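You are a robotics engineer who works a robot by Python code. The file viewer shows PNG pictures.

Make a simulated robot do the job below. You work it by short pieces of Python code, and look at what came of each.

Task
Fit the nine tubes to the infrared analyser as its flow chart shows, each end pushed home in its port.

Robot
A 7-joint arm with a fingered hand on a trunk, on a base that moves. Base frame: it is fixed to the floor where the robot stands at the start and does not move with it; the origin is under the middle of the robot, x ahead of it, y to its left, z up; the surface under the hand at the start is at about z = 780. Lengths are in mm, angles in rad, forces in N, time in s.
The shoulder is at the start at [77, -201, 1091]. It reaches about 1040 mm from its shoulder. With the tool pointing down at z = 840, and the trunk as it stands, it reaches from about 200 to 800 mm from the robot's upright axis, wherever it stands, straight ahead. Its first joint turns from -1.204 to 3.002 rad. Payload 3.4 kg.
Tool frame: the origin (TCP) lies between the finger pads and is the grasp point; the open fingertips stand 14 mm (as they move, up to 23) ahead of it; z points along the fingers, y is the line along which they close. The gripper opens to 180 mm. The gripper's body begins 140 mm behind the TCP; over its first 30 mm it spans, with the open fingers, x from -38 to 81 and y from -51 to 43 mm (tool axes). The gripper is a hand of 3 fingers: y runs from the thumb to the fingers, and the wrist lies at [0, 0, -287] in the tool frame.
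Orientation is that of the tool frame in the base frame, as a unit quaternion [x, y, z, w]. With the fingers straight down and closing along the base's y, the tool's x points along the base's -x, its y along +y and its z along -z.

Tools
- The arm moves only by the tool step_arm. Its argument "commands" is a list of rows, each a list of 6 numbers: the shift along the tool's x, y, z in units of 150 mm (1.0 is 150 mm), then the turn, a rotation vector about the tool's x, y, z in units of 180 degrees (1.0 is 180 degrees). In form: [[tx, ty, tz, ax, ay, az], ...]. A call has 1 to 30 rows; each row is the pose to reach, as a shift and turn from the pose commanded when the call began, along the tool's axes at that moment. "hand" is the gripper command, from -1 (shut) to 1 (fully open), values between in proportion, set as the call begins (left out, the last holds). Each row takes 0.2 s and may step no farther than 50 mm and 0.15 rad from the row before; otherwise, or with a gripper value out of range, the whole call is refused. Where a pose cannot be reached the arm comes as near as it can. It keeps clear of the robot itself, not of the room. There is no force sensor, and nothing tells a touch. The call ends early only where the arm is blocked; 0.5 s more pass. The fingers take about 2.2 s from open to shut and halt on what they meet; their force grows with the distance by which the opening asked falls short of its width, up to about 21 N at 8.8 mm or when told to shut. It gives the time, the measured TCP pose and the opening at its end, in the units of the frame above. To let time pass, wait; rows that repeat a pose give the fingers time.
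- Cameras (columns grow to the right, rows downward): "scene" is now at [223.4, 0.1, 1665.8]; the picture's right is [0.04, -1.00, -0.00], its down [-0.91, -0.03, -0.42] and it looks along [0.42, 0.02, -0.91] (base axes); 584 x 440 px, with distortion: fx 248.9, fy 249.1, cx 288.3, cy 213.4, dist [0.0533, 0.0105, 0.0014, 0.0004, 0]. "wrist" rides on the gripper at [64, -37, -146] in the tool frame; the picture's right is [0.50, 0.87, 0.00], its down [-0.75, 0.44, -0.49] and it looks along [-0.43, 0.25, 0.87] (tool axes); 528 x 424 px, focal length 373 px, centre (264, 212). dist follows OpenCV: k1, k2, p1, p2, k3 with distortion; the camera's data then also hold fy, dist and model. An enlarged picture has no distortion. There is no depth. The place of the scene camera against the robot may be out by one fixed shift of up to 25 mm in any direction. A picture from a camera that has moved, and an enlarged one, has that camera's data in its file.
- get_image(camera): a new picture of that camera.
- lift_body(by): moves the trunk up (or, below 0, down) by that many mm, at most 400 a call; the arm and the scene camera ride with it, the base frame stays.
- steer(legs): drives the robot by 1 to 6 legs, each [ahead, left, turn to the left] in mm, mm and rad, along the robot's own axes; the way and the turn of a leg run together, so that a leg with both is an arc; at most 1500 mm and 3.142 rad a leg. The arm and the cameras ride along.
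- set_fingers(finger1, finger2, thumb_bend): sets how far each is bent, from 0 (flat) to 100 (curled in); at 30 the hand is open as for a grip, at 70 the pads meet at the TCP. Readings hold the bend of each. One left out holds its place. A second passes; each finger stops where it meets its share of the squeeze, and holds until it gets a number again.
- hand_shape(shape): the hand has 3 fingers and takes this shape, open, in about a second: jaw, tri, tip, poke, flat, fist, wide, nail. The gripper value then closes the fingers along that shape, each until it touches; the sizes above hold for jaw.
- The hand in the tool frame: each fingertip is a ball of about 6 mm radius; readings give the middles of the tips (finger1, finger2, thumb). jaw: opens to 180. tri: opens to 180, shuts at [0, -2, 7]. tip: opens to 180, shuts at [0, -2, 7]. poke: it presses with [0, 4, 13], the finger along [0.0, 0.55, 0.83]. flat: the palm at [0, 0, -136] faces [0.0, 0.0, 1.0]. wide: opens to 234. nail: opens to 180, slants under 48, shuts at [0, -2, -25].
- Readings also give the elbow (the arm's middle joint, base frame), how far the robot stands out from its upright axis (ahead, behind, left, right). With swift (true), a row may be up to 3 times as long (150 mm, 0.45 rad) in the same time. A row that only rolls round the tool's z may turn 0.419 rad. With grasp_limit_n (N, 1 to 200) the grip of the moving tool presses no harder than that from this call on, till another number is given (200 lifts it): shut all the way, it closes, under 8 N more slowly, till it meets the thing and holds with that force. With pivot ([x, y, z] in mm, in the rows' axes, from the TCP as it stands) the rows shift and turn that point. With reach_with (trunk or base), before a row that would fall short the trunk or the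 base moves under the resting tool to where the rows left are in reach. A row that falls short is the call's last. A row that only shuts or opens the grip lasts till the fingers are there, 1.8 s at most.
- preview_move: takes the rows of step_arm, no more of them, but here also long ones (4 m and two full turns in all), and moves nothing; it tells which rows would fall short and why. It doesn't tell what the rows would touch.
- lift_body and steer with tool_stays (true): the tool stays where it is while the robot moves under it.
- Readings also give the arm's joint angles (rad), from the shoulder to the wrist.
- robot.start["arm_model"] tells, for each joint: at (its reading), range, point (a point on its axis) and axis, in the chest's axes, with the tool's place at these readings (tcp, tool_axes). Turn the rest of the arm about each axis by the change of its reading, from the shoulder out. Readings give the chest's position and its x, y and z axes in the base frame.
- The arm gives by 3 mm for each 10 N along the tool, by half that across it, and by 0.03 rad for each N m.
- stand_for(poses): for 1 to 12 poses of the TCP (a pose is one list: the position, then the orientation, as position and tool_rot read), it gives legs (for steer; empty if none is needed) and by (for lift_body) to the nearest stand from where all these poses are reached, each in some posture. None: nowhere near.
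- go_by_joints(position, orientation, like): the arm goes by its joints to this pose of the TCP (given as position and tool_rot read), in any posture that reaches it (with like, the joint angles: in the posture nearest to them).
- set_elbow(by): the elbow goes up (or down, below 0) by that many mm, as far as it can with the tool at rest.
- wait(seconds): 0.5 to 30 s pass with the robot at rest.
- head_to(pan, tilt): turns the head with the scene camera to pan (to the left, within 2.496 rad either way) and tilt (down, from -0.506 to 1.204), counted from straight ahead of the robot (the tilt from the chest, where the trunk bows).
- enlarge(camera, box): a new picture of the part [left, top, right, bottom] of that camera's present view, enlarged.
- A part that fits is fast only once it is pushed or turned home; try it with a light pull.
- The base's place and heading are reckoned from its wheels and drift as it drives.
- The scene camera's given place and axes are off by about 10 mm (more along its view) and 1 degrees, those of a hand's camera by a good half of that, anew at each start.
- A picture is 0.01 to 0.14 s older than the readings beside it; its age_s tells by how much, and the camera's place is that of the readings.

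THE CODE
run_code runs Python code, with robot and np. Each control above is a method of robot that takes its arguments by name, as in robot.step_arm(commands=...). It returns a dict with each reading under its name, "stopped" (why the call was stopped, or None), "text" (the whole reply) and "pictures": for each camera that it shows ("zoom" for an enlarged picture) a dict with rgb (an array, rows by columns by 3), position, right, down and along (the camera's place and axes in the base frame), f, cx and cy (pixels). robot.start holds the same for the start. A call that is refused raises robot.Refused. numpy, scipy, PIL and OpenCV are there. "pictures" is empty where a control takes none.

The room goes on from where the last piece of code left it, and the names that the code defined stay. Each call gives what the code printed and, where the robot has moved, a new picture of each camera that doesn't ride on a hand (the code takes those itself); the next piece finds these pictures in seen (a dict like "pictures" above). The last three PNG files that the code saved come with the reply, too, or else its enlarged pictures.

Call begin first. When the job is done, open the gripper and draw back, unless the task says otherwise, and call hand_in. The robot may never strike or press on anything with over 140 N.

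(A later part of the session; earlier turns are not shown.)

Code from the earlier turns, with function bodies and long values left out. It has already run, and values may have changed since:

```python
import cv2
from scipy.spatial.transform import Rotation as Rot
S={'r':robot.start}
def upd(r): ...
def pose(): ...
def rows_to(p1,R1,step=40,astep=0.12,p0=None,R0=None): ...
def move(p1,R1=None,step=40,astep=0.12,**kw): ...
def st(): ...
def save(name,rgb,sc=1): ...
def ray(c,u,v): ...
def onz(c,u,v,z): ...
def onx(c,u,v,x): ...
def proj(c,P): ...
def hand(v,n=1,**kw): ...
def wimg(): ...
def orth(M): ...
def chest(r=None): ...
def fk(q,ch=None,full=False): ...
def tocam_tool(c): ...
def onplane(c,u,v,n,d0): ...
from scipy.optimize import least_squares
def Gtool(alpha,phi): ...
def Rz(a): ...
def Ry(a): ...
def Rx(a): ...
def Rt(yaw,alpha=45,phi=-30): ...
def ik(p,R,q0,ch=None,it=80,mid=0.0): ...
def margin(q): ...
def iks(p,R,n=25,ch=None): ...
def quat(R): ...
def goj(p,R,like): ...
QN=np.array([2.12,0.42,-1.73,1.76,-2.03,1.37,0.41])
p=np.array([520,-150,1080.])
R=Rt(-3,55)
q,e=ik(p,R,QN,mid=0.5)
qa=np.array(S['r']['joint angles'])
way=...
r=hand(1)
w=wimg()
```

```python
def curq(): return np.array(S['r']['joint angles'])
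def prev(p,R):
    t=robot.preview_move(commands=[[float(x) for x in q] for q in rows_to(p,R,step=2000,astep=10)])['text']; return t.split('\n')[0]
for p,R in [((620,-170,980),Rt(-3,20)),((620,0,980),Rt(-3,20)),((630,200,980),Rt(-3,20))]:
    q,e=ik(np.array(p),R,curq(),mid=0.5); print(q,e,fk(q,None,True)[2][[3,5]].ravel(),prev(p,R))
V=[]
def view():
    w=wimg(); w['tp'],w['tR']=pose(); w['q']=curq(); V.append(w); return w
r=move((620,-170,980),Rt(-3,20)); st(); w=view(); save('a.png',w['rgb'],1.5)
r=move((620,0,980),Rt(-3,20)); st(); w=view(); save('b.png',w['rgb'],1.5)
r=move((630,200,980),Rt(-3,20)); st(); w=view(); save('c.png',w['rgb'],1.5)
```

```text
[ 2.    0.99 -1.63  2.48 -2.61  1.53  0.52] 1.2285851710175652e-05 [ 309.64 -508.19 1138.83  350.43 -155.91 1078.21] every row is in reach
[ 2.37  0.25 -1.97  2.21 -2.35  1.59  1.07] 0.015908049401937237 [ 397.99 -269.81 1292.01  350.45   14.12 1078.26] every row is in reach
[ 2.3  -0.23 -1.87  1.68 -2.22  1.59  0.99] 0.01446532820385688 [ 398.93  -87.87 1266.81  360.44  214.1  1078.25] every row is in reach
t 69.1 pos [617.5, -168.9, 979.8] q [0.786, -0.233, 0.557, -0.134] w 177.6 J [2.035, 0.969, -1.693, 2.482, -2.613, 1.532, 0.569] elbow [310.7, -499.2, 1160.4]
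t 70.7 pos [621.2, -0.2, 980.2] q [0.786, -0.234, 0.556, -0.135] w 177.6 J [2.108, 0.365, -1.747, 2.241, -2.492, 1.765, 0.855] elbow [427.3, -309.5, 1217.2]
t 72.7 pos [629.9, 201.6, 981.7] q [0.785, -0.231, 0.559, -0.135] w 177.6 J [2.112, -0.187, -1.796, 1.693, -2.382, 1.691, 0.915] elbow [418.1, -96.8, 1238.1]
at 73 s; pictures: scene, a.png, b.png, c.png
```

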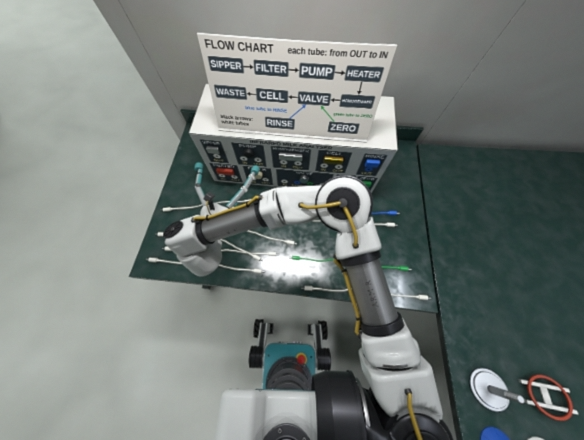

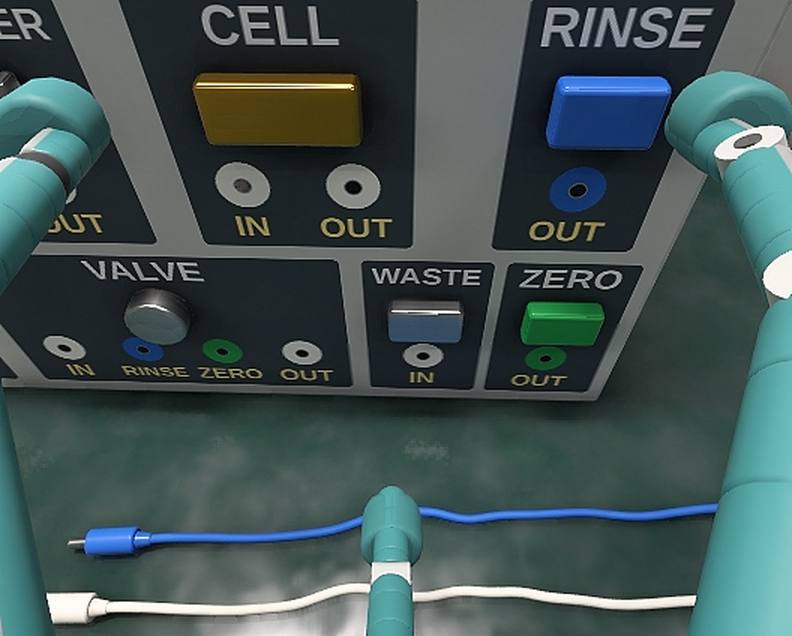

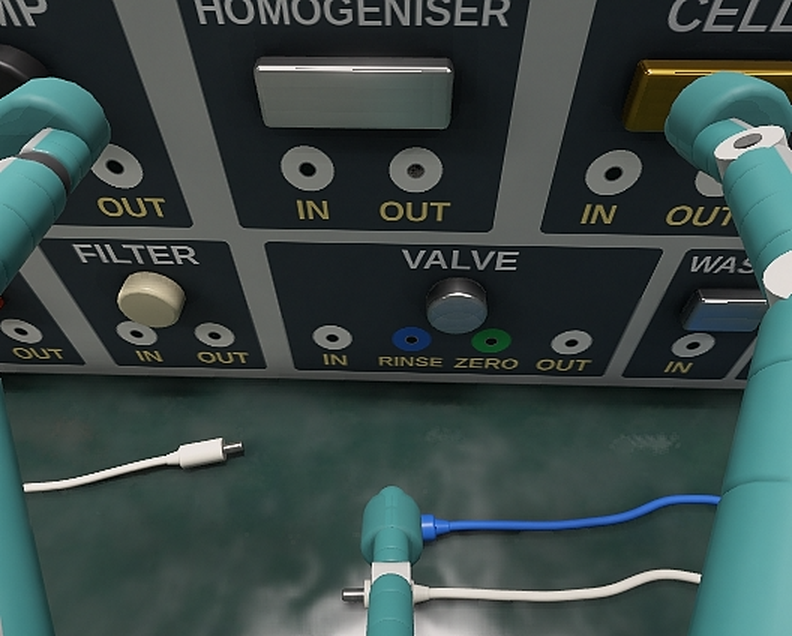

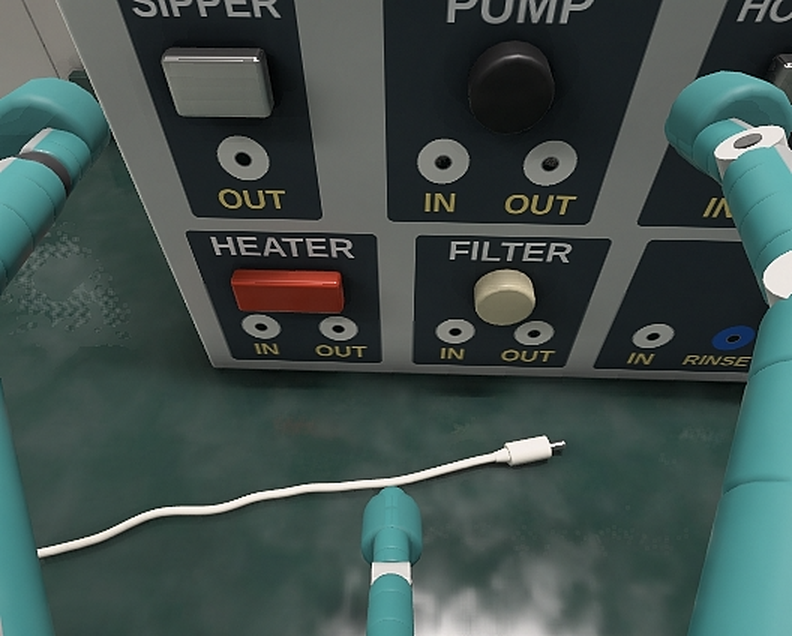

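```python
def tri(obs):
    A=np.zeros((3,3));b=np.zeros(3)
    for c,u,v in obs:
        o,d=ray(c,u,v); M=np.eye(3)-np.outer(d,d); A+=M;b+=M@o
    return np.linalg.solve(A,b)
k=1/1.5
px=[dict(cin=(242,186),cout=(353,187),rinse=(578,190),vin=(65,348),vr=(143,349),vz=(222,351),vout=(302,353),win=(422,355),zout=(545,358)),
    dict(pout=(115,167),hin=(307,169),hout=(415,170),cin=(612,173),heout=(21,331),fin=(137,333),fout=(214,335),vin=(332,338),vr=(411,339),vz=(491,341),vout=(571,342),win=(692,345)),
    dict(sip=(243,158),pin=(443,162),pout=(550,163),hein=(261,327),heout=(338,329),fin=(455,331),fout=(534,333),vin=(653,336),vr=(733,338))]
names=['sip','pin','pout','hin','hout','cin','cout','rinse','hein','heout','fin','fout','vin','vr','vz','vout','win','zout']
PP={}
for n in names:
    obs=[(V[i],px[i][n][0]*k,px[i][n][1]*k) for i in range(3) if n in px[i]]
    if len(obs)>1: PP[n]=tri(obs); print(n,PP[n])
A=np.array(list(PP.values())); co=np.polyfit(A[:,1],A[:,0],1); print(co,np.degrees(np.arctan(co[0])))
nn=np.array([1,-co[0],0]); d0=co[1]/np.linalg.norm(nn); nn/=np.linalg.norm(nn)
for n in names:
    if n not in PP:
        i=[i for i in range(3) if n in px[i]][0]; PP[n]=onplane(V[i],px[i][n][0]*k,px[i][n][1]*k,nn,d0); print(n,PP[n])
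print('bottom', onplane(V[1],400*k,381*k,nn,d0))
print('plug', tri([(V[1],243*k,448*k),(V[2],565*k,444*k)]))
```

```text
pout [739.85 123.98 947.3 ]
cin [ 718.24 -103.59  948.83]
heout [749.8  233.88 820.09]
fin [743.34 158.47 821.16]
fout [737.88 108.56 822.65]
vin [730.18  34.13 823.41]
vr [726.01 -15.33 824.08]
vz [720.54 -65.07 825.29]
vout [ 716.95 -114.53  825.01]
win [ 710.65 -188.33  825.57]
[  0.09 727.72] 5.401135487567335
sip [753.16 269.14 947.01]
pin [744.17 174.06 947.52]
hin [730.97  34.43 948.17]
hout [726.31 -14.91 949.03]
cout [ 713.2  -153.58  949.07]
rinse [ 703.85 -252.44  950.41]
hein [754.58 284.14 819.52]
zout [ 702.89 -262.61  826.66]
bottom [726.86  -9.1  777.36]
plug [681.43  92.46 778.98]
at 73 s; pictures: none, as the robot has not moved
```

```python
def zoom(box,cam='wrist'):
    z=robot.enlarge(camera=cam,box=[int(round(b)) for b in box])['pictures']['zoom']; z['tp'],z['tR']=pose(); return z
def zoomat(uv,hw=44):
    u,v=uv; hh=hw*424/528
    u=np.clip(u,hw,528-hw); v=np.clip(v,hh,424-hh)
    return zoom([u-hw,v-hh,u+hw,v+hh])
z=zoomat((330,100),60); z_=zoomat((330,212),50); z__=zoomat((352,300),40)
save('a.png',np.hstack([z['rgb'],z_['rgb'],z__['rgb']])); print({k:v for k,v in z__.items() if k!='rgb'},z__['rgb'].shape)
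```

```text
{'position': array([ 517.6,  207.3, 1100.4]), 'right': array([-0.05, -1.  , -0.  ]), 'down': array([-0.76,  0.04, -0.65]), 'along': array([ 0.65, -0.03, -0.76]), 'f': 2461.0, 'cx': -316.8, 'cy': -368.8, 'age_s': 0.036, 'tp': array([629.9, 201.6, 981.7]), 'tR': array([[ 0.27, -0.21,  0.94],
       [-0.51, -0.86, -0.05],
       [ 0.82, -0.47, -0.34]])} (424, 528, 3)
at 73 s; pictures: a.png
```

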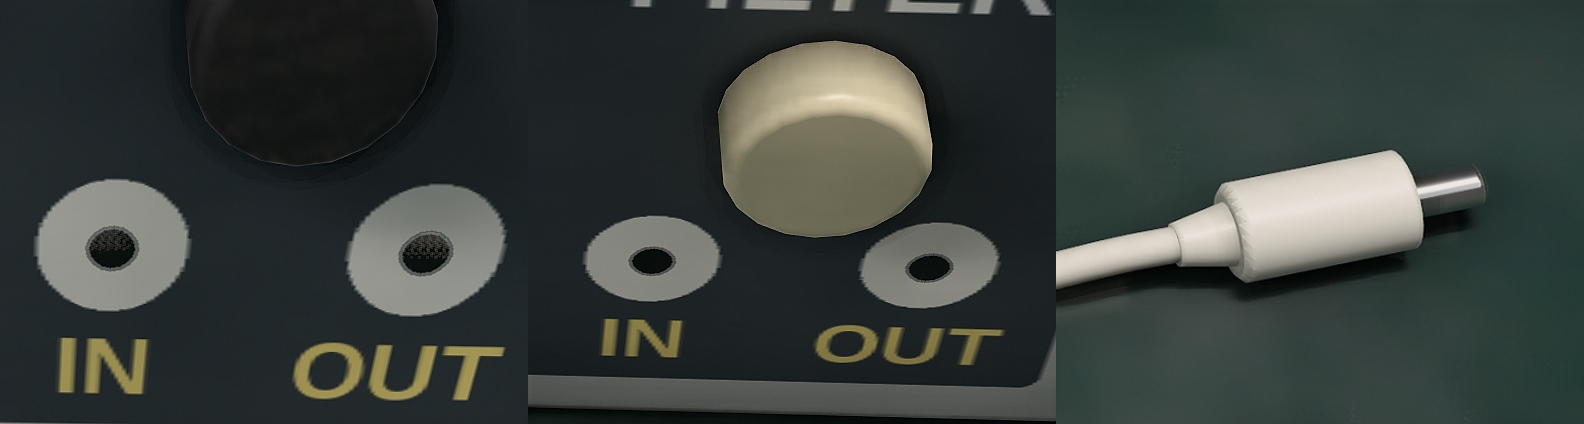

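```python
PN=nn.copy(); PL=np.array([-PN[1],PN[0],0]); PU=np.array([0,0,1.]); PD=d0; ZT=777.
def finger_pts(tipr,az):
    # rough polyline of a finger in (r,z) for tip radius tipr
    if tipr is None: pl=[(32,-140),(36,-48),(-10,-45),(-44,-70)]
    else:
        f=np.clip((tipr-14)/82,-0.2,1.3); pl=[(32,-140),(62+f*25,-52-f*12),(37+f*58,-21-f*3),(tipr+7*(1-f),-1),(tipr,7)]
    e=np.array([np.cos(np.radians(az)),np.sin(np.radians(az)),0]); P=np.array([e*r+[0,0,z] for r,z in pl])
    return np.vstack([np.linspace(P[i],P[i+1],4) for i in range(len(P)-1)])
def hand_pts(rs=(96,96,96)):
    F=np.vstack([finger_pts(r,az) for r,az in zip(rs,(30,150,-90))]); rad=np.full(len(F),9.)
    B=np.array([[64,-37,-150],[64,-37,-165],[0,0,-165],[0,0,-220],[0,0,-287]]); 
    return np.vstack([F,B]),np.r_[rad,[25,25,48,50,60]]
def clear_pts(W,rad):
    dp=(PD-15)-W@PN; lat=np.abs(W@PL-(PP['hin']@PL-25))-330; top=W[:,2]-1050
    d1=np.linalg.norm(np.maximum(np.c_[dp,lat,top],0),axis=1)+np.minimum(np.max(np.c_[dp,lat,top],1),0)
    c=np.c_[dp+30,lat+60,W[:,2]-1330]; d2=np.linalg.norm(np.maximum(c,0),axis=1)+np.minimum(c.max(1),0)
    return np.min(np.minimum(d1,d2)-rad),np.min(W[:,2]-ZT-rad)
def clear(p,R,rs=(96,96,96)):
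    H,rad=hand_pts(rs); return clear_pts(H@R.T+p,rad)
def ringfit(c,P,res=0.2,hw=20,Rr=12,dbg=False):
    g=np.arange(-hw,hw+1e-6,res); X,Y=np.meshgrid(g,g)
    W=P+X[...,None]*(-PL)+Y[...,None]*(-PU); uv=proj(c,W.reshape(-1,3)).reshape(len(g),len(g),2)
    h,wd=c['rgb'].shape[:2]; c0=proj(c,P)
    if not(6<c0[0]<wd-6 and 6<c0[1]<h-6) or (P-c['position'])@c['along']<50: return None
    im=cv2.remap(c['rgb'],(uv[...,0]-0.5).astype(np.float32),(uv[...,1]-0.5).astype(np.float32),cv2.INTER_CUBIC).astype(np.float32)
    gr=im.max(2)
    rr=np.hypot(*np.meshgrid(np.arange(-15,15.01,res),np.arange(-15,15.01,res)))
    T=((rr<Rr)&(rr>3.9)).astype(np.float32)
    m=cv2.matchTemplate(gr,T,cv2.TM_CCOEFF_NORMED); _,sc,_,loc=cv2.minMaxLoc(m)
    ce=np.array(loc,float)+(T.shape[0]-1)/2
    from scipy.ndimage import map_coordinates,gaussian_filter
    gs=gaussian_filter(gr,1.5); th=np.linspace(0,2*np.pi,72,endpoint=False); rs=np.arange(Rr-2.5,Rr+2.5,0.05)/res
    for it in range(2):
        pr=map_coordinates(gs,[ce[1]+np.outer(np.sin(th),rs),ce[0]+np.outer(np.cos(th),rs)],order=1)
        gd=-np.gradient(pr,axis=1); gd=np.maximum(gd-0.4*gd.max(1,keepdims=True),0)+1e-9; re=(gd*rs).sum(1)/gd.sum(1)
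        pts=ce+np.c_[np.cos(th),np.sin(th)]*re[:,None]
        s=least_squares(lambda x:(np.linalg.norm(pts-x[:2],axis=1)-x[2])*res,[*ce,Rr/res],loss='cauchy',f_scale=0.2); ce=s.x[:2]
    inl=np.mean(np.abs(s.fun)<0.45)
    Pw=P+(ce[0]*res-hw)*(-PL)+(ce[1]*res-hw)*(-PU)
    out=dict(uv=proj(c,Pw),P=Pw,sc=sc,inl=inl,R=s.x[2]*res)
    if dbg: out['im']=im
    return out
for i in range(3):
    for n in names:
        o=ringfit(V[i],PP[n])
        if o: print(i,n,round(o['sc'],2),round(o['inl'],2),round(o['R'],2),o['P']-PP[n])
```

```text
0 hout 0.33 0.46 11.8 [ 0.53  5.62 -0.68]
0 cin 0.96 1.0 12.17 [-0.03 -0.36 -0.73]
0 cout 0.96 1.0 12.1 [-0.02 -0.16 -0.11]
0 rinse 0.94 1.0 12.02 [ 0.    0.03 -0.23]
0 vin 0.94 0.96 12.26 [ 0.12  1.29 -1.89]
0 vr 0.85 0.9 12.29 [ 0.08  0.85 -2.34]
0 vz 0.92 0.99 12.2 [ 0.    0.01 -1.57]
0 vout 0.95 0.97 12.15 [ 0.    0.02 -1.8 ]
0 win 0.91 1.0 12.21 [-0.08 -0.85 -1.9 ]
0 zout 0.86 0.99 12.08 [-0.04 -0.45 -0.6 ]
1 pout 0.74 0.72 12.19 [-0.   -0.   -0.71]
1 hin 0.96 1.0 12.11 [-0.03 -0.26 -0.16]
1 hout 0.96 1.0 12.06 [-0.04 -0.41 -0.41]
1 cin 0.97 1.0 12.03 [-0.04 -0.46  0.67]
1 cout 0.16 0.57 11.94 [0.08 0.82 1.26]
1 heout 0.93 0.94 12.24 [ 0.    0.03 -0.51]
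1 fin 0.85 0.89 12.24 [ 0.04  0.41 -0.96]
1 fout 0.94 0.97 12.17 [-0.03 -0.3  -0.63]
1 vin 0.95 0.99 12.13 [-0.07 -0.73  0.72]
1 vr 0.93 0.99 12.09 [-0.07 -0.71  0.31]
1 vz 0.86 1.0 12.0 [-0.   -0.01  0.93]
1 vout 0.95 0.99 12.0 [-0.01 -0.1   0.74]
1 win 0.94 1.0 12.06 [-0.03 -0.33  0.59]
2 sip 0.95 1.0 12.26 [-0.01 -0.08 -0.48]
2 pin 0.96 1.0 12.2 [-0.01 -0.13 -0.06]
2 pout 0.94 1.0 12.19 [0.   0.02 0.39]
2 hin 0.36 0.43 12.1 [-0.46 -4.88  3.37]
2 hein 0.94 0.97 12.31 [-0.02 -0.24  0.14]
2 heout 0.93 1.0 12.31 [-0.03 -0.35  0.35]
2 fin 0.94 1.0 12.3 [-0.02 -0.26 -0.44]
2 fout 0.9 1.0 12.23 [-0.   -0.   -0.18]
2 vin 0.95 1.0 12.14 [0.05 0.5  0.92]
2 vr 0.8 1.0 12.1 [0.02 0.23 0.38]
at 73 s; pictures: none, as the robot has not moved
```

```python
def path_ok(p,R,rs=(96,96,96),verbose=False):
    p0,R0=pose(); rv=Rot.from_matrix(R0.T@R).as_rotvec(); q=curq(); mc=[1e9,1e9]; me=0; arm=1e9; mm=9
    n=int(max(2,np.linalg.norm(p-p0)/40,np.linalg.norm(rv)/0.15))
    for s in np.linspace(0,1,n+1)[1:]:
        pp=p0+(p-p0)*s; RR=R0@Rot.from_rotvec(rv*s).as_matrix()
        c=clear(pp,RR,rs); mc=np.minimum(mc,c)
        q,e=ik(pp,RR,q,it=30,mid=0.2); me=max(me,e); mm=min(mm,margin(q))
        pts=fk(q,None,True)[2]; W=np.linspace(pts[3],pts[5],5); arm=min(arm,*clear_pts(W,70))
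    return mc[0],mc[1],arm,me,mm
cands=[((600,230,990),Rz(-25)@Rt(0,15)),((610,100,990),Rz(20)@Rt(0,15)),((620,80,960),Rx(25)@Rt(0,10)),((620,20,980),Rx(-25)@Rt(0,15)),((640,60,930),Rt(-5,20)),((650,-60,920),Rt(-5,25)),((600,-60,990),Rz(-25)@Rt(0,15)),((610,-160,990),Rz(15)@Rt(0,20)),((640,-210,920),Rt(-5,28)),((600,-210,1000),Rz(-20)@Rx(20)@Rt(0,20)),((590,-100,1030),Rt(-5,10)),((590,100,1030),Rt(-5,10)),((660,220,920),Rt(-5,25))]
for p,R in cands:
    p=np.array(p,float); ok=path_ok(p,R); print(p,np.array(ok))
    if ok[0]>25 and ok[1]>25 and ok[2]>40 and ok[3]<2:
        r=move(p,R); 
        if 'out of reach' in r['text']: print('short')
        upd(robot.wait(seconds=0.5)); view()
    else: print('skip')
st(); print(len(V))
```

```text
[600. 230. 990.] [ 75.45 106.15 224.74  33.46   0.02]
skip
[610. 100. 990.] [ 49.61 106.15 217.33   0.     0.15]
[620.  80. 960.] [ 54.45  87.21 158.22   0.     0.13]
[620.  20. 980.] [ 60.92  86.31 170.45   0.     0.3 ]
[640.  60. 930.] [ 45.4   51.4  181.24   0.     0.38]
[650. -60. 920.] [ 20.51  44.04 185.3    0.     0.33]
skip
[600. -60. 990.] [ 47.86  70.57 192.94   0.     0.26]
[ 610. -160.  990.] [ 27.6  110.1  223.59   0.16   0.02]
[ 640. -210.  920.] [ 14.26  45.95 207.82   0.     0.1 ]
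skip
[ 600. -210. 1000.] [ 40.53 112.86 129.95  29.51   0.02]
skip
[ 590. -100. 1030.] [ 57.55 128.89 232.88 108.66   0.02]
skip
[ 590.  100. 1030.] [ 40.82 116.39 226.17   0.59   0.02]
[660. 220. 920.] [ 36.91  44.04 194.39   0.     0.13]
t 90.8 pos [659.0, 217.9, 920.1] q [0.804, -0.25, 0.527, -0.116] w 177.6 J [2.103, -0.288, -1.962, 1.497, -2.265, 1.497, 0.969] elbow [405.2, -62.7, 1239.6]
11
at 91 s; pictures: scene
```

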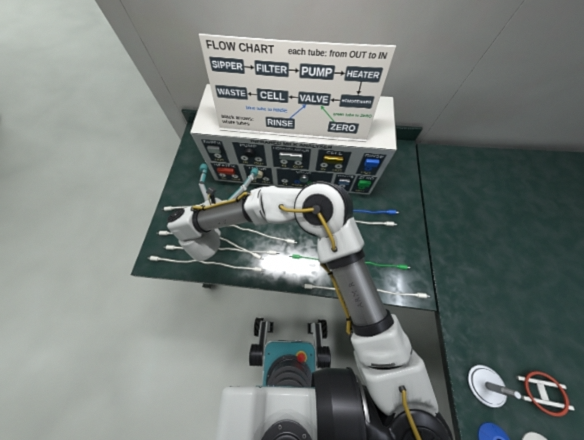

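```python
def camR(c): return orth(np.array([c['right'],c['down'],c['along']]).T)
for c in V:
    print(c['tR'].T@(c['position']-c['tp']), np.degrees(Rot.from_matrix((V[0]['tR'].T@camR(V[0])).T@c['tR'].T@camR(c)).as_rotvec()))
OBS=[]
for i,c in enumerate(V):
    for n in names:
        o=ringfit(c,PP[n])
        if o and o['sc']>0.8 and o['inl']>0.88: OBS.append((i,n,o['uv']))
print(len(OBS))
def corr(c,x,dx=None):
    R=camR(c); d=dict(c); d['position']=c['position']+R@x[:3]; R2=R@Rot.from_rotvec(x[3:6]).as_matrix()
    if dx is not None: d['position']=d['position']+dx[:3]; R2=Rot.from_rotvec(dx[3:]).as_matrix()@R2
    d['right'],d['down'],d['along']=R2.T; return d
def res_ba(x,ret=False):
    he=x[:6]; P=x[6:6+54].reshape(18,3); dv=x[60:].reshape(-1,6)
    cs=[corr(c,he,dv[i]) for i,c in enumerate(V)]
    e=np.array([proj(cs[i],P[names.index(n)])-uv for i,n,uv in OBS])
    if ret: return e
    return np.r_[e.ravel()/0.15,(dv/np.array([.7,.7,.7,.003,.003,.003])).ravel(),he/np.array([5,5,5,.015,.015,.015]),(P-np.array([PP[n] for n in names])).ravel()/30]
x0=np.r_[np.zeros(6),np.array([PP[n] for n in names]).ravel(),np.zeros(6*len(V))]
s=least_squares(res_ba,x0,x_scale='jac',loss='soft_l1',f_scale=2)
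x=s.x; print('he',x[:3],np.degrees(x[3:6])); print('rms px',res_ba(x,True).std())
dv=x[60:].reshape(-1,6); print(np.c_[dv[:,:3],np.degrees(dv[:,3:])])
cov=np.linalg.inv(s.jac.T@s.jac); print('sd',np.sqrt(np.diag(cov))[:9]*np.array([1,1,1,57,57,57,1,1,1]))
P=x[6:60].reshape(18,3)
for n,p in zip(names,P): print(n,p,sum(o[1]==n for o in OBS))
```

```text
[  65.26  -38.29 -146.73] [-0. -0.  0.]
[  63.88  -37.27 -145.1 ] [-0.01  0.36 -0.09]
[  63.66  -36.91 -146.01] [-0.15  0.06  0.08]
[  63.02  -35.93 -145.93] [ 0.1   0.18 -0.08]
[  64.4   -35.24 -145.18] [-0.01 -0.    0.06]
[  62.82  -38.51 -145.66] [-0.02  0.2   0.02]
[  63.52  -37.39 -144.62] [ 0.    0.16 -0.13]
[  64.84  -36.61 -145.45] [-0.    0.16  0.06]
[  63.72  -36.9  -147.1 ] [-0.16  0.13 -0.01]
[  63.31  -37.05 -145.34] [ 0.    0.12 -0.12]
[  64.5   -35.33 -147.46] [-0.08 -0.09  0.06]
114
he [ 2.86  0.13 -7.46] [ 0.19 -0.2   0.15]
rms px 0.023288745475105756
[[ 0.67 -1.02 -0.51 -0.01 -0.02 -0.08]
 [-0.65  0.03  0.2   0.06  0.04 -0.01]
 [-0.41  0.09 -0.64 -0.02 -0.05  0.04]
 [-0.05  0.18  0.39  0.05  0.08 -0.02]
 [-0.42 -0.39  0.28 -0.07  0.05  0.02]
 [ 0.4  -0.26  0.14  0.06  0.03  0.02]
 [-0.57 -0.18 -0.53 -0.    0.05 -0.06]
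 [-0.28  1.19 -0.11 -0.01  0.06 -0.03]
 [ 0.05  0.6   0.4   0.   -0.09  0.04]
 [ 0.25 -0.35 -0.39  0.02 -0.05  0.  ]
 [ 1.39  0.22  0.68 -0.05 -0.07  0.08]]
sd [0.89 1.2  1.31 0.18 0.13 0.14 1.7  1.15 1.5 ]
sip [747.23 267.09 953.39] 5
pin [738.99 172.24 953.53] 5
pout [734.7  122.38 953.58] 7
hin [727.22  32.64 953.54] 7
hout [722.91 -17.24 953.61] 7
cin [ 715.25 -107.04  953.66] 5
cout [ 711.03 -156.96  953.67] 4
rinse [ 702.7 -256.9  953.6] 3
hein [748.36 282.03 828.21] 5
heout [744.11 232.1  828.22] 7
fin [737.67 157.25 828.36] 8
fout [733.44 107.38 828.38] 9
vin [727.12  32.57 828.33] 10
vr [722.87 -17.32 828.35] 9
vz [718.66 -67.24 828.32] 7
vout [ 714.41 -117.12  828.37] 7
win [ 708.05 -192.03  828.34] 5
zout [ 701.66 -266.94  828.4 ] 4
at 91 s; pictures: none, as the robot has not moved
```

```python
HE=x[:6].copy()
PP={n:p for n,p in zip(names,P)}
A=P-P.mean(0); u,sv,vt=np.linalg.svd(A); PN=vt[2]*np.sign(vt[2][0]); print(PN*100,sv)
PN[2]=0; PN/=np.linalg.norm(PN); PL=np.array([-PN[1],PN[0],0]); PD=(P@PN).mean(); PYAW=np.degrees(np.arctan2(PN[1],PN[0])); print(PYAW,PD)
print({n:round(float((PP[n]-PP['hin'])@PL),2) for n in names})
cp=np.mean([c['tR'].T@(c['position']-c['tp']) for c in V],0); cR=orth(np.mean([c['tR'].T@camR(c) for c in V],0))
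CP=cp+cR@HE[:3]; CR=cR@Rot.from_rotvec(HE[3:]).as_matrix(); print(CP,CR)
def mkcam(c,p,R):
    d=dict(c); d['position']=p; d['right'],d['down'],d['along']=R.T; return d
def wcam(c):
    # corrected world camera: mean of the two noisy readings
    a=corr(c,HE); return mkcam(c,(a['position']+c['tp']+c['tR']@CP)/2,orth(camR(a)+c['tR']@CR))
def tcam(c): return mkcam(c,CP,CR)
print('table',onplane(wcam(V[1]),400*k,381*k,PN,PD),tri([(wcam(V[1]),243*k,448*k),(wcam(V[2]),565*k,444*k)]))
for phi in(-30,90):
  for al in (45,58):
    print('phi',phi,'alpha',al)
    for xx in (400,600):
      for yy in(-450,-200,50,300):
        p=np.array([xx,yy,795.]); out={}
        q0,e=ik(p,Rt(0,al,phi),QN+np.r_[np.zeros(6),-np.radians(phi+30)*0.9],mid=0.5)
        rng=[]
        for sg in(-1,1):
            q=q0.copy(); last=None
            for yw in range(0,241,15):
                q,e=ik(p,Rt(sg*yw,al,phi),q,it=45,mid=0.3)
                if e>2: break
                last=sg*yw
            rng.append(last)
        print('  ',xx,yy,rng,q0)
```

```text
[99.64 -8.47 -0.04] [719.88 263.94   0.25]
-4.857055459593169 721.7764381629491
{'sip': 235.31, 'pin': 140.09, 'pout': 90.05, 'hin': 0.0, 'hout': -50.06, 'cin': -140.19, 'cout': -190.29, 'rinse': -290.58, 'hein': 250.29, 'heout': 200.18, 'fin': 125.05, 'fout': 75.0, 'vin': -0.08, 'vr': -50.15, 'vz': -100.25, 'vout': -150.31, 'win': -225.49, 'zout': -300.67}
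[  68.41  -36.16 -152.43] [[ 0.5  -0.76 -0.43]
 [ 0.87  0.43  0.24]
 [ 0.   -0.49  0.87]]
table [723.55  -9.69 782.17] [676.7   91.59 786.89]
phi -30 alpha 45
   400 -450 [-15, 105] [ 1.42  2.14 -1.72  2.31 -2.09  0.41 -0.58]
   400 -200 [None, None] [ 1.56  1.33 -1.62  2.49 -2.34  1.25  0.24]
   400 50 [-210, 15] [ 2.05 -0.16 -2.02  2.32 -2.15  1.63  1.52]
   400 300 [None, None] [ 1.38 -0.38 -1.58  1.7  -2.64  1.99  0.77]
   600 -450 [-150, 75] [ 1.14  1.6  -1.25  1.92 -2.05  0.6  -0.47]
   600 -200 [-150, 120] [ 1.42  1.1  -1.44  2.24 -2.51  1.24  0.22]
   600 50 [-90, 135] [ 1.91  0.24 -1.95  1.95 -2.33  1.38  0.86]
   600 300 [0, 120] [ 1.78 -0.36 -1.82  1.25 -2.24  1.41  0.7 ]
phi -30 alpha 58
   400 -450 [-240, 90] [ 1.11  2.04 -1.37  2.25 -1.81  0.59 -0.65]
   400 -200 [None, None] [ 2.35  1.   -2.41  2.49 -2.11  1.07  0.55]
   400 50 [-195, 180] [ 2.03  0.06 -1.93  2.27 -2.01  1.46  1.23]
   400 300 [0, 165] [ 1.37 -0.38 -1.46  1.59 -2.48  1.96  0.68]
   600 -450 [-240, 90] [ 1.26  1.5  -1.25  1.79 -1.82  0.91 -0.68]
   600 -200 [-225, 120] [ 1.58  1.04 -1.52  2.07 -2.17  1.26  0.06]
   600 50 [-210, 135] [ 1.86  0.31 -1.82  1.82 -2.08  1.32  0.57]
   600 300 [0, 120] [ 1.77 -0.33 -1.74  1.11 -2.02  1.37  0.48]
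phi 90 alpha 45
   400 -450 [-15, 105] [ 1.08  2.11 -1.46  2.34 -2.32  0.32 -2.31]
   400 -200 [None, None] [ 1.73  1.32 -1.8   2.49 -2.34  1.21 -1.81]
   400 50 [-240, 15] [ 2.06 -0.17 -2.03  2.32 -2.14  1.62 -0.56]
   400 300 [None, None] [ 1.38 -0.38 -1.58  1.7  -2.64  1.99 -1.32]
   600 -450 [-150, 0] [ 1.07  1.6  -1.18  1.92 -2.05  0.6  -2.56]
   600 -200 [-150, 30] [ 1.52  1.09 -1.54  2.23 -2.5   1.22 -1.83]
   600 50 [-90, 45] [ 1.91  0.23 -1.96  1.95 -2.32  1.37 -1.22]
   600 300 [0, 60] [ 1.78 -0.36 -1.82  1.25 -2.23  1.41 -1.39]
phi 90 alpha 58
   400 -450 [-240, 90] [ 0.3   2.23 -0.85  2.27 -2.04  0.2  -2.24]
   400 -200 [None, None] [ 2.37  1.11 -2.41  2.49 -2.09  1.16 -1.63]
   400 50 [-240, 75] [ 2.04  0.06 -1.93  2.27 -2.01  1.46 -0.86]
   400 300 [0, 75] [ 1.38 -0.38 -1.46  1.59 -2.47  1.95 -1.4 ]
   600 -450 [-240, 0] [ 1.33  1.5  -1.32  1.79 -1.82  0.9  -2.77]
   600 -200 [-240, 30] [ 1.67  1.04 -1.62  2.06 -2.15  1.23 -2.  ]
   600 50 [-240, 45] [ 1.87  0.31 -1.84  1.81 -2.07  1.31 -1.51]
   600 300 [0, 60] [ 1.77 -0.33 -1.75  1.11 -2.01  1.36 -1.61]
at 91 s; pictures: none, as the robot has not moved
```

```python
ZT=781.
def go(p,R,rs=(96,96,96),minc=(15,15,30),**kw):
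    p=np.array(p,float); ok=path_ok(p,R,rs)
    if ok[0]<minc[0] or ok[1]<minc[1] or ok[2]<minc[2] or ok[3]>3:
        raise RuntimeError('path not ok %s'%np.array(ok))
    r=move(p,R,**kw)
    if 'out of reach' in r['text']: print([l for l in r['text'].split('\n') if 'out of reach' in l]); raise RuntimeError('short')
    return r
go((600,30,980),Rt(0,50)); go((590,10,930),Rt(85,55)); st()
w=view(); save('a.png',w['rgb'],1.5)
```

```text
Traceback (most recent call last):
  File "code19", line 10, in <module>
    go((600,30,980),Rt(0,50)); go((590,10,930),Rt(85,55)); st()
                               ~~^^^^^^^^^^^^^^^^^^^^^^^^
  File "code19", line 6, in go
    raise RuntimeError('path not ok %s'%np.array(ok))
RuntimeError: path not ok [14.2  79.2  80.19  0.    0.52]
at 93 s; pictures: scene
```

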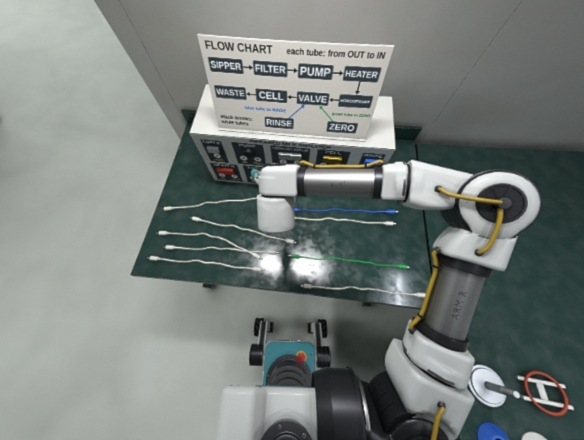

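```python
def fing(f1=None,f2=None,th=None):
    kw={}
    if f1 is not None: kw['finger1']=float(f1)
    if f2 is not None: kw['finger2']=float(f2)
    if th is not None: kw['thumb_bend']=float(th)
    return upd(robot.set_fingers(**kw))
r=fing(50,50,50); print(r['bend'],r['fingertips'])
H50=(52,52,52)
go((575,10,900),Rt(85,55),H50); st()
w=view(); save('a.png',w['rgb'],1.5)
```

```text
[50.0, 50.0, 50.0] [[43.9, 26.2, 7.9], [-44.1, 27.2, 6.9], [0.3, -52.1, 6.7]]
t 98.0 pos [574.7, 9.7, 901.7] q [0.846, 0.44, 0.16, -0.257] w 74.3 J [1.847, 0.78, -1.733, 1.7, -1.115, 0.988, -1.752] elbow [358.3, -447.8, 1145.8]
at 98 s; pictures: scene, a.png
```

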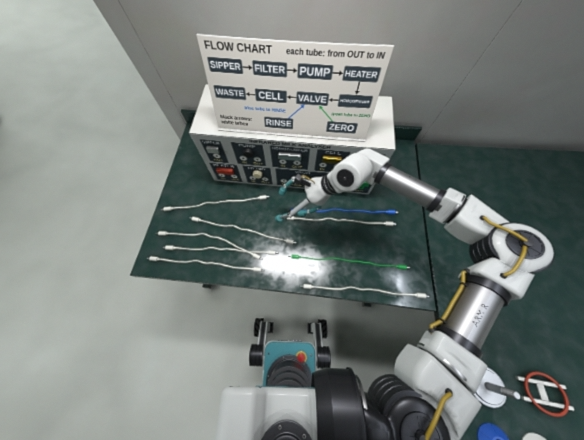

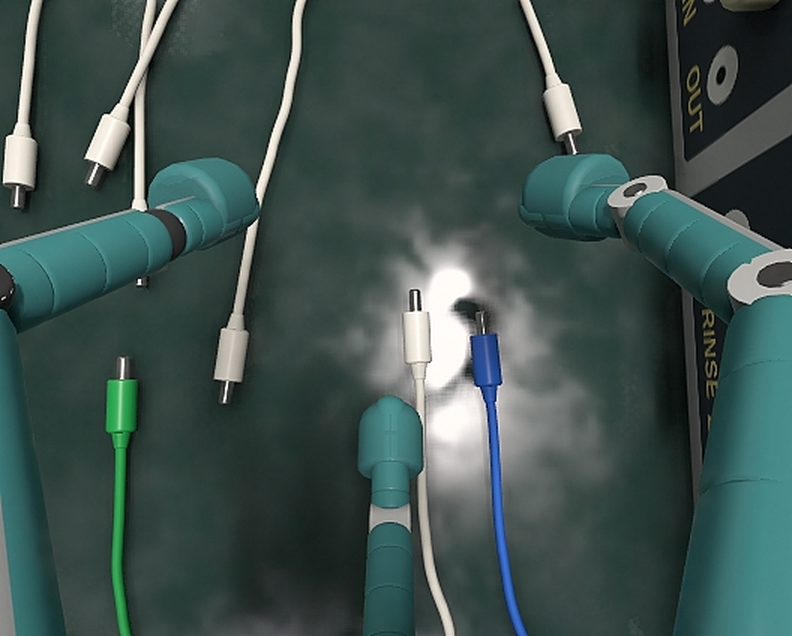

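```python
from scipy.ndimage import map_coordinates,gaussian_filter
DIM=dict(rb=7.,lb=26.,rn=2.75,ln=10.,bev=0.8)
def ndir(yaw,pit): return np.array([np.cos(yaw)*np.cos(pit),np.sin(yaw)*np.cos(pit),np.sin(pit)])
def pieces(D):
    h=D['lb']/2; b=D['bev']
    return [[(-h,D['rb']-b),(-h+b,D['rb']),(h-b,D['rb']),(h,D['rb']-b)],[(h,D['rn']),(h+D['ln']-0.4,D['rn']),(h+D['ln'],D['rn']-0.4)],[(-h-9,3.3),(-h,4.6)]]
TH=np.linspace(0,2*np.pi,96,endpoint=False)
def hulls(c,C,n,D):
    a=np.cross(n,[0.3,0.1,0.9]); a/=np.linalg.norm(a); b=np.cross(n,a); out=[]
    ring=np.outer(np.cos(TH),a)+np.outer(np.sin(TH),b)
    for pc in pieces(D):
        W=np.vstack([C+s*n+r*ring for s,r in pc]); uv=proj(c,W).astype(np.float32)
        out.append(cv2.convexHull(uv,clockwise=False)[:,0,:].astype(float))
    return out
def sdist(H,pts):
    E=np.roll(H,-1,0)-H; L=np.linalg.norm(E,axis=1); ok=L>1e-3; N=np.c_[E[:,1],-E[:,0]][ok]/L[ok,None]; Hh=H[ok]
    N*=np.sign(np.sum((Hh-H.mean(0))*N,1))[:,None]
    return (pts@N.T-np.sum(Hh*N,1)).max(1)
def samples(c,C,n,D,step):
    Hs=hulls(c,C,n,D); out=[]
    for k in(0,1):
        H=np.vstack([Hs[k],Hs[k][:1]]); L=np.r_[0,np.cumsum(np.linalg.norm(np.diff(H,axis=0),axis=1))]; t=np.arange(0,L[-1],step)
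        f=lambda t:np.c_[np.interp(t%L[-1],L,H[:,0]),np.interp(t%L[-1],L,H[:,1])]
        p=f(t); T=f(t+1)-f(t-1); N=np.c_[T[:,1],-T[:,0]]; N/=np.linalg.norm(N,axis=1)[:,None]; N*=np.sign(np.sum((p-H.mean(0))*N,1))[:,None]
        keep=np.ones(len(p),bool)
        for j in range(3):
            if j!=k: keep&=sdist(Hs[j],p)>step*0.8
        out.append((k,p[keep],N[keep]))
    return out
def edges(c,C,n,D,rng_mm,mask=None):
    sc=c['f']/((C-c['position'])@c['along'])
    if '_g' not in c: c['_g']=gaussian_filter(np.sqrt(c['rgb'].astype(np.float32))*16,(1.0,1.0,0))
    g=c['_g']; h,w=g.shape[:2]; out=[]
    rr=max(3,rng_mm*sc); ts=np.arange(-rr,rr+0.01,0.5)
    for k,p,N in samples(c,C,n,D,max(2,0.6*sc)):
        if len(p)==0: out.append((k,p,np.zeros(0))); continue
        X=p[:,None,:]+N[:,None,:]*ts[None,:,None]
        pr=np.stack([map_coordinates(g[...,i],[X[...,1]-0.5,X[...,0]-0.5],order=1,mode='nearest') for i in range(3)],-1)
        gd=np.linalg.norm(np.gradient(pr,axis=1),axis=2)*2
        j=(gd*np.exp(-0.5*(ts/(rr*0.8))**2)).argmax(1); j=np.clip(j,1,len(ts)-2); I=np.arange(len(p))
        a,b,cc=gd[I,j-1],gd[I,j],gd[I,j+1]; off=np.clip(0.5*(a-cc)/(a-2*b+cc-1e-9),-1,1)
        e=p+N*(ts[j]+off*0.5)[:,None]
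        ok=(b>5)&(j>1)&(j<len(ts)-2)&(e[:,0]>2)&(e[:,0]<w-2)&(e[:,1]>2)&(e[:,1]<h-2)
        if mask is not None:
            ei=np.clip((p-N*max(2,0.35*sc)).astype(int),0,[w-1,h-1]); ok&=~mask[ei[:,1],ei[:,0]]
        out.append((k,e[ok],np.minimum(b[ok]/25,1)))
    return out
def fitplug(cams,C,n,zfix=None,fitdim=False,rngs=(2.5,1.5,0.8,0.5,0.4),D=None,masks=None,prior=None):
    D=dict(D or DIM); C=np.array(C,float); n=np.array(n,float)/np.linalg.norm(n)
    for rg in rngs:
        E=[edges(c,C,n,D,rg,None if masks is None else masks[i]) for i,c in enumerate(cams)]
        a=np.cross([0,0,1.],n); a/=np.linalg.norm(a); b=np.cross(n,a)
        def un(x):
            n2=n+a*x[3]/20+b*x[4]/20; D2=dict(D)
            if fitdim:
                for i,kk in enumerate(['rb','lb','rn','ln']): D2[kk]=D[kk]+x[5+i]
            return C+x[:3],n2/np.linalg.norm(n2),D2
        def f(x):
            C2,n2,D2=un(x); rs=[]
            for c,e in zip(cams,E):
                Hs=hulls(c,C2,n2,D2); sc=c['f']/((C-c['position'])@c['along'])
                for k,pts,wt in e:
                    if len(pts): rs.append(sdist(Hs[k],pts)/sc*np.sqrt(wt))
            rs=np.concatenate(rs); fs=max(0.08,rg/5)
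            rs=np.sign(rs)*fs*np.sqrt(np.log1p((rs/fs)**2))
            ex=[x*0.01]
            if zfix is not None: ex.append([(C2[2]-zfix)*3,n2[2]*40])
            if prior is not None: ex.append(prior(C2,n2))
            return np.concatenate([rs]+[np.ravel(q) for q in ex])
        def jac(x):
            f0=f(x); return np.array([(f(x+np.eye(len(x))[i]*0.02)-f0)/0.02 for i in range(len(x))]).T
        s=least_squares(f,np.zeros(9 if fitdim else 5),jac=jac,max_nfev=12); C,n,D=un(s.x)
    inl=[]
    for c,e in zip(cams,E):
        Hs=hulls(c,C,n,D); sc=c['f']/((C-c['position'])@c['along'])
        inl.append([int(np.sum(np.abs(sdist(Hs[k],pts))/sc<0.18)) if len(pts) else 0 for k,pts,wt in e])
    return dict(C=C,n=n,D=D,inl=inl,E=E)
def overlay(c,F,E=None):
    im=np.ascontiguousarray(c['rgb'].copy())
    for H in hulls(c,F['C'],F['n'],F['D'])[:2]: cv2.polylines(im,[np.round((H-0.5)*16).astype(np.int32)],True,(255,0,0),1,cv2.LINE_AA,4)
    if E is not None:
        for k,pts,wt in E:
            for p in pts: cv2.circle(im,(int(p[0]),int(p[1])),1,(255,255,0),-1)
    return im
def zoomP(P,hw_mm=32):
    p,R=pose(); c=dict(position=p+R@CP,f=372.9,cx=264,cy=212); c['right'],c['down'],c['along']=(R@CR).T
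    return zoomat(proj(c,P),max(40,hw_mm*372.9/((P-c['position'])@c['along'])))
cw=wcam(w)
Cg=onz(cw,121*k,405*k,788); Cb=onz(cw,486*k,360*k,788); CF=onz(cw,416*k,337*k,788); CB=onz(cw,231*k,353*k,788); print(Cg,Cb,CF,CB)
za=[wcam(zoomP(C)) for C in(Cg,CB)]
go((470,-30,880),Rt(60,50),H50); upd(robot.wait(seconds=0.5))
zb=[wcam(zoomP(C)) for C in(Cg,CB)]; w=view(); ims=[]
for i,(C,yw) in enumerate([(Cg,86),(CB,-100)]):
    F=fitplug([za[i],zb[i]],C,ndir(np.radians(yw),0)); F=fitplug([za[i],zb[i]],F['C'],F['n'],fitdim=True,rngs=(1,0.6,0.4)); print(F['C'],F['n'],F['D'],F['inl'])
    ims.append(np.hstack([overlay(za[i],F,F['E'][0]),overlay(zb[i],F,F['E'][1])]))
save('a.png',np.vstack(ims))
```

```text
[434.27 -16.62 788.  ] [619.15 -10.31 788.  ] [585.09   4.37 788.  ] [491.01   4.57 788.  ]
[434.36 -16.77 787.01] [0.07 1.   0.  ] {'rb': np.float64(6.952728564927558), 'lb': np.float64(26.081075858586676), 'rn': np.float64(2.984692273967535), 'ln': np.float64(10.469249630860396), 'bev': 0.8} [[92, 38], [99, 28]]
[491.     3.5  787.01] [-0.2  -0.98 -0.  ] {'rb': np.float64(6.941376252856989), 'lb': np.float64(25.91608338010973), 'rn': np.float64(2.9788761510845827), 'ln': np.float64(10.40197331272947), 'bev': 0.8} [[96, 35], [95, 33]]
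at 100 s; pictures: scene, a.png
```

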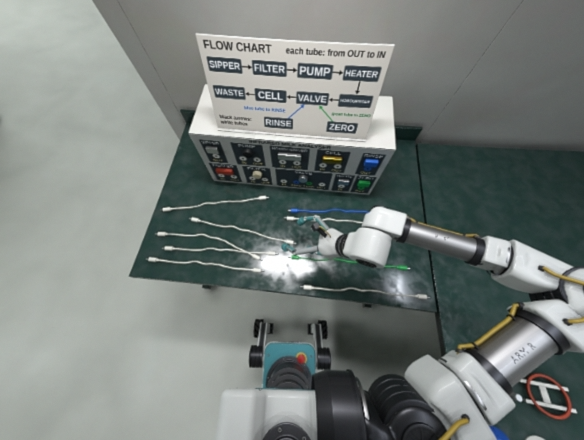

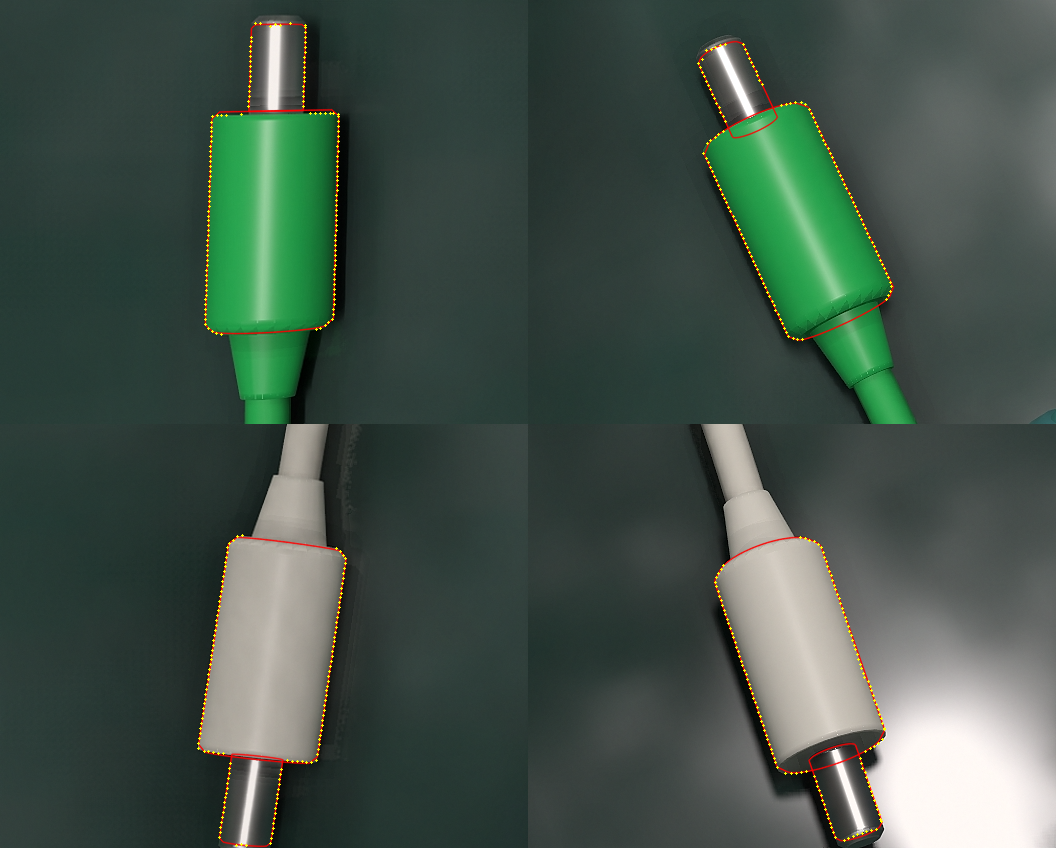

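```python
ZT=780.
DIM=dict(rb=6.96,lb=26.,rn=3.0,ln=11.5)
def pieces(D):
    h=D['lb']/2
    return [[(-h,D['rb']-1.3),(-h+0.4,D['rb']-0.5),(-h+1.3,D['rb']),(h-0.4,D['rb']),(h,D['rb']-0.4)],[(h,D['rn']),(h+D['ln']-1.0,D['rn']),(h+D['ln'],D['rn']-1.0)],[(-h-8,3.4),(-h,4.8)]]
E_=np.array([np.cos(np.radians(-30)),np.sin(np.radians(-30)),0]); Z_=np.array([0,0,1.]); L_=np.cross(Z_,E_)
MID=7.5*E_+7*Z_
Cg=np.array([434.36,-16.77,787.0]); ng=ndir(np.arctan2(1,0.07),0)
AL=48
R=Rt(86,AL); p=Cg-R@MID
go(p+[0,0,45],R,H50,minc=(15,-5,30)); st()
ims=[]
for b in(100,90,80):
    fing(50,b,50); r=fing(60,None,60); upd(robot.wait(seconds=0.5)); print(r['bend'],r['fingertips']); ims.append(wimg()['rgb'])
save('a.png',np.hstack(ims))
z=zoom([230,220,370,310],'scene'); save('b.png',z['rgb'])
```

```text
t 101.3 pos [432.6, -25.5, 832.6] q [0.825, 0.436, 0.192, -0.305] w 74.3 J [1.765, 1.108, -1.883, 2.149, -1.255, 0.696, -1.749] elbow [269.2, -531.3, 1112.5]
[60.0, 94.0, 60.0] [[25.3, 15.2, 7.4], [39.2, -22.2, -51.8], [0.3, -28.8, 8.5]]
[60.0, 90.0, 60.0] [[24.8, 13.6, 6.7], [33.7, -19.0, -41.1], [0.8, -28.6, 7.1]]
[60.0, 80.0, 60.0] [[25.3, 14.9, 7.6], [17.6, -9.3, -14.9], [0.3, -28.6, 6.6]]
at 110 s; pictures: scene, a.png, b.png
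```

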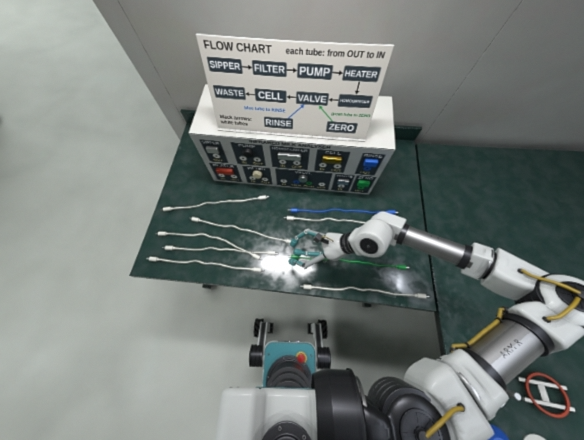

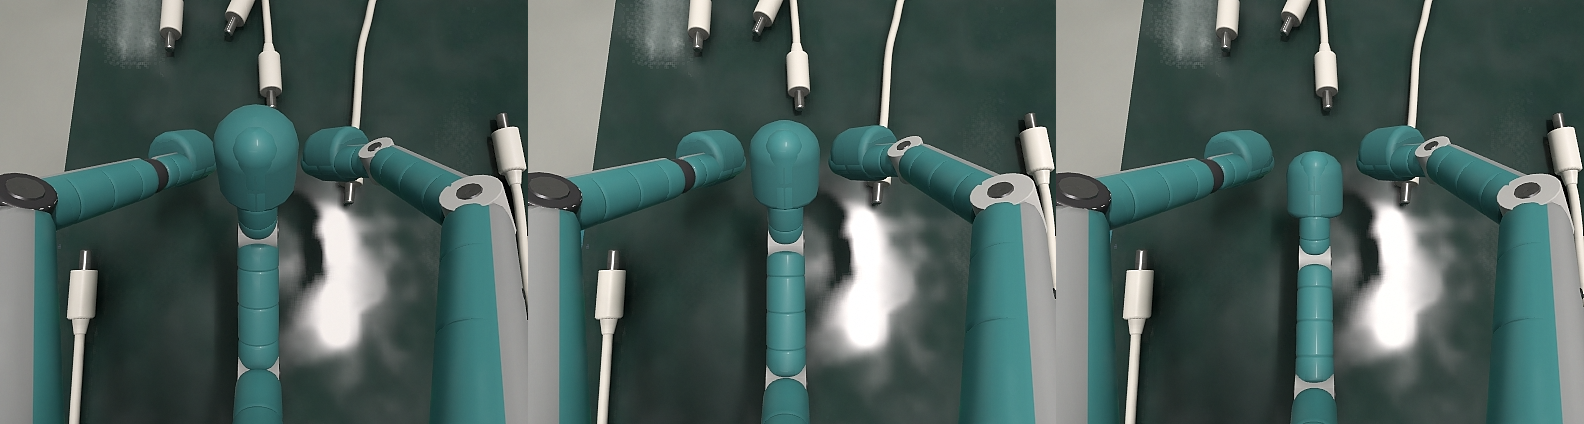

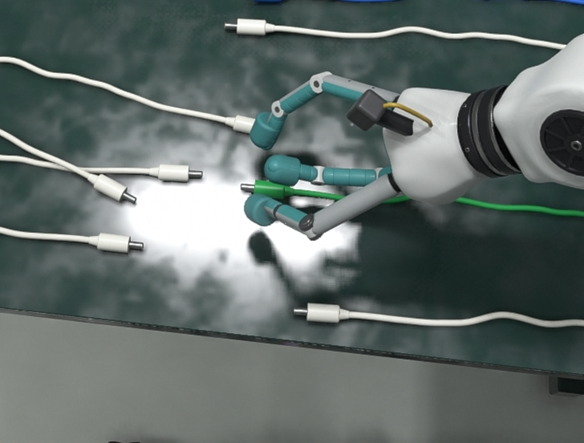

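```python
AL=50; F2=82
fing(None,F2,None)
R=Rt(86,AL); p=Cg-2.5*ng+[0,0,0.8]-R@MID
move(p+[0,0,12],R,step=15); move(p,R,step=6); upd(robot.wait(seconds=0.5)); st(); print(p)
w=wimg(); z=zoom([180,80,340,210]); zs=zoom([270,235,345,290],'scene')
save('a.png',np.hstack([w['rgb'],z['rgb'],cv2.resize(zs['rgb'],(560,424))]))
```

```text
t 113.6 pos [433.4, -29.0, 787.1] q [0.829, 0.443, 0.18, -0.29] w 35.3 J [1.726, 1.07, -1.941, 2.108, -1.321, 0.658, -1.756] elbow [279.3, -524.9, 1099.8]
[433.47 -29.48 788.34]
at 114 s; pictures: scene, a.png
```

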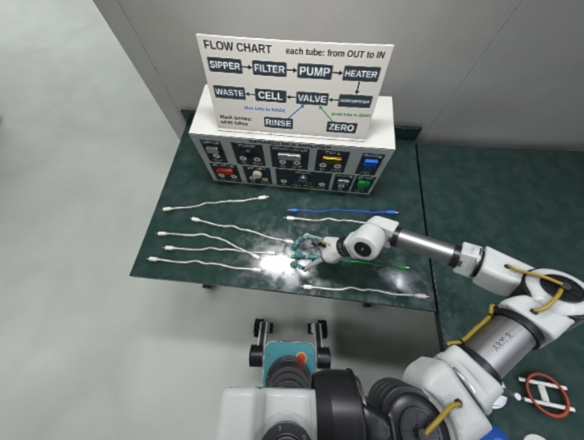

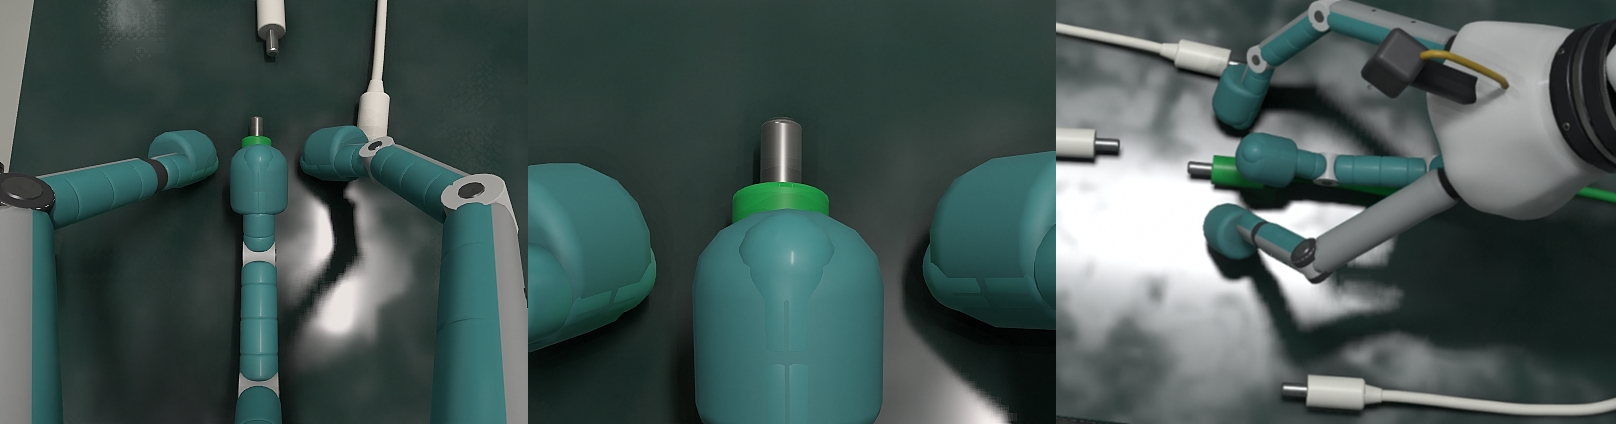

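```python
def look3(name,sbox=None):
    w=wimg(); z=zoom([205,85,315,175]); 
    c=seen['scene']; uv=proj(c,pose()[0]+pose()[1]@MID)
    zs=zoom([uv[0]-32,uv[1]-24,uv[0]+32,uv[1]+24],'scene')
    im=np.hstack([w['rgb'],z['rgb'],cv2.resize(zs['rgb'],(560,424))])
    if name: save(name,im)
    return im
r=fing(70,None,70); print(r['text']); r=upd(robot.wait(seconds=1)); print(r['bend'],r['fingertips'])
i1=look3(None)
p,R=pose(); r=move(p+[0,0,40],R,step=8); print(r['bend'],r['fingertips'])
i2=look3(None); save('a.png',np.vstack([i1,i2]))
```

```text
t: 114.8
position: [432.2, -28.6, 790.8]
tool_rot: [0.829, 0.443, 0.181, -0.291]
grip_width: 6.8
shape: fingers
bend: [64.0, 82.0, 71.0]
fingertips: [[14.6, 11.1, 10.9], [21.0, -12.6, -17.7], [0.4, -3.4, 7.2]]
joint angles: [1.728, 1.073, -1.937, 2.112, -1.312, 0.658, -1.761]
elbow: [277.9, -524.3, 1101.0]
trunk travel left (down, up): [-224.0, 319.0]
robot x, y, heading: [-0.4, 0.0, 0.001]
stands out: [530.0, 256.0, 238.0, 608.0]
chest position: [49.6, -4.1, 1115.9]
chest axes: [[0.9868, 0.0007, -0.1619], [0.0, 1.0, 0.0044], [0.1619, -0.0044, 0.9868]]
head pan, tilt: [0.037, 1.134]
[64.0, 82.0, 72.0] [[16.7, 11.0, 10.6], [21.0, -12.6, -17.7], [-0.2, -2.7, 6.2]]
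[65.0, 82.0, 70.0] [[10.9, 12.6, 11.2], [21.0, -12.6, -17.7], [0.3, -5.6, 7.0]]
at 118 s; pictures: scene, a.png
```

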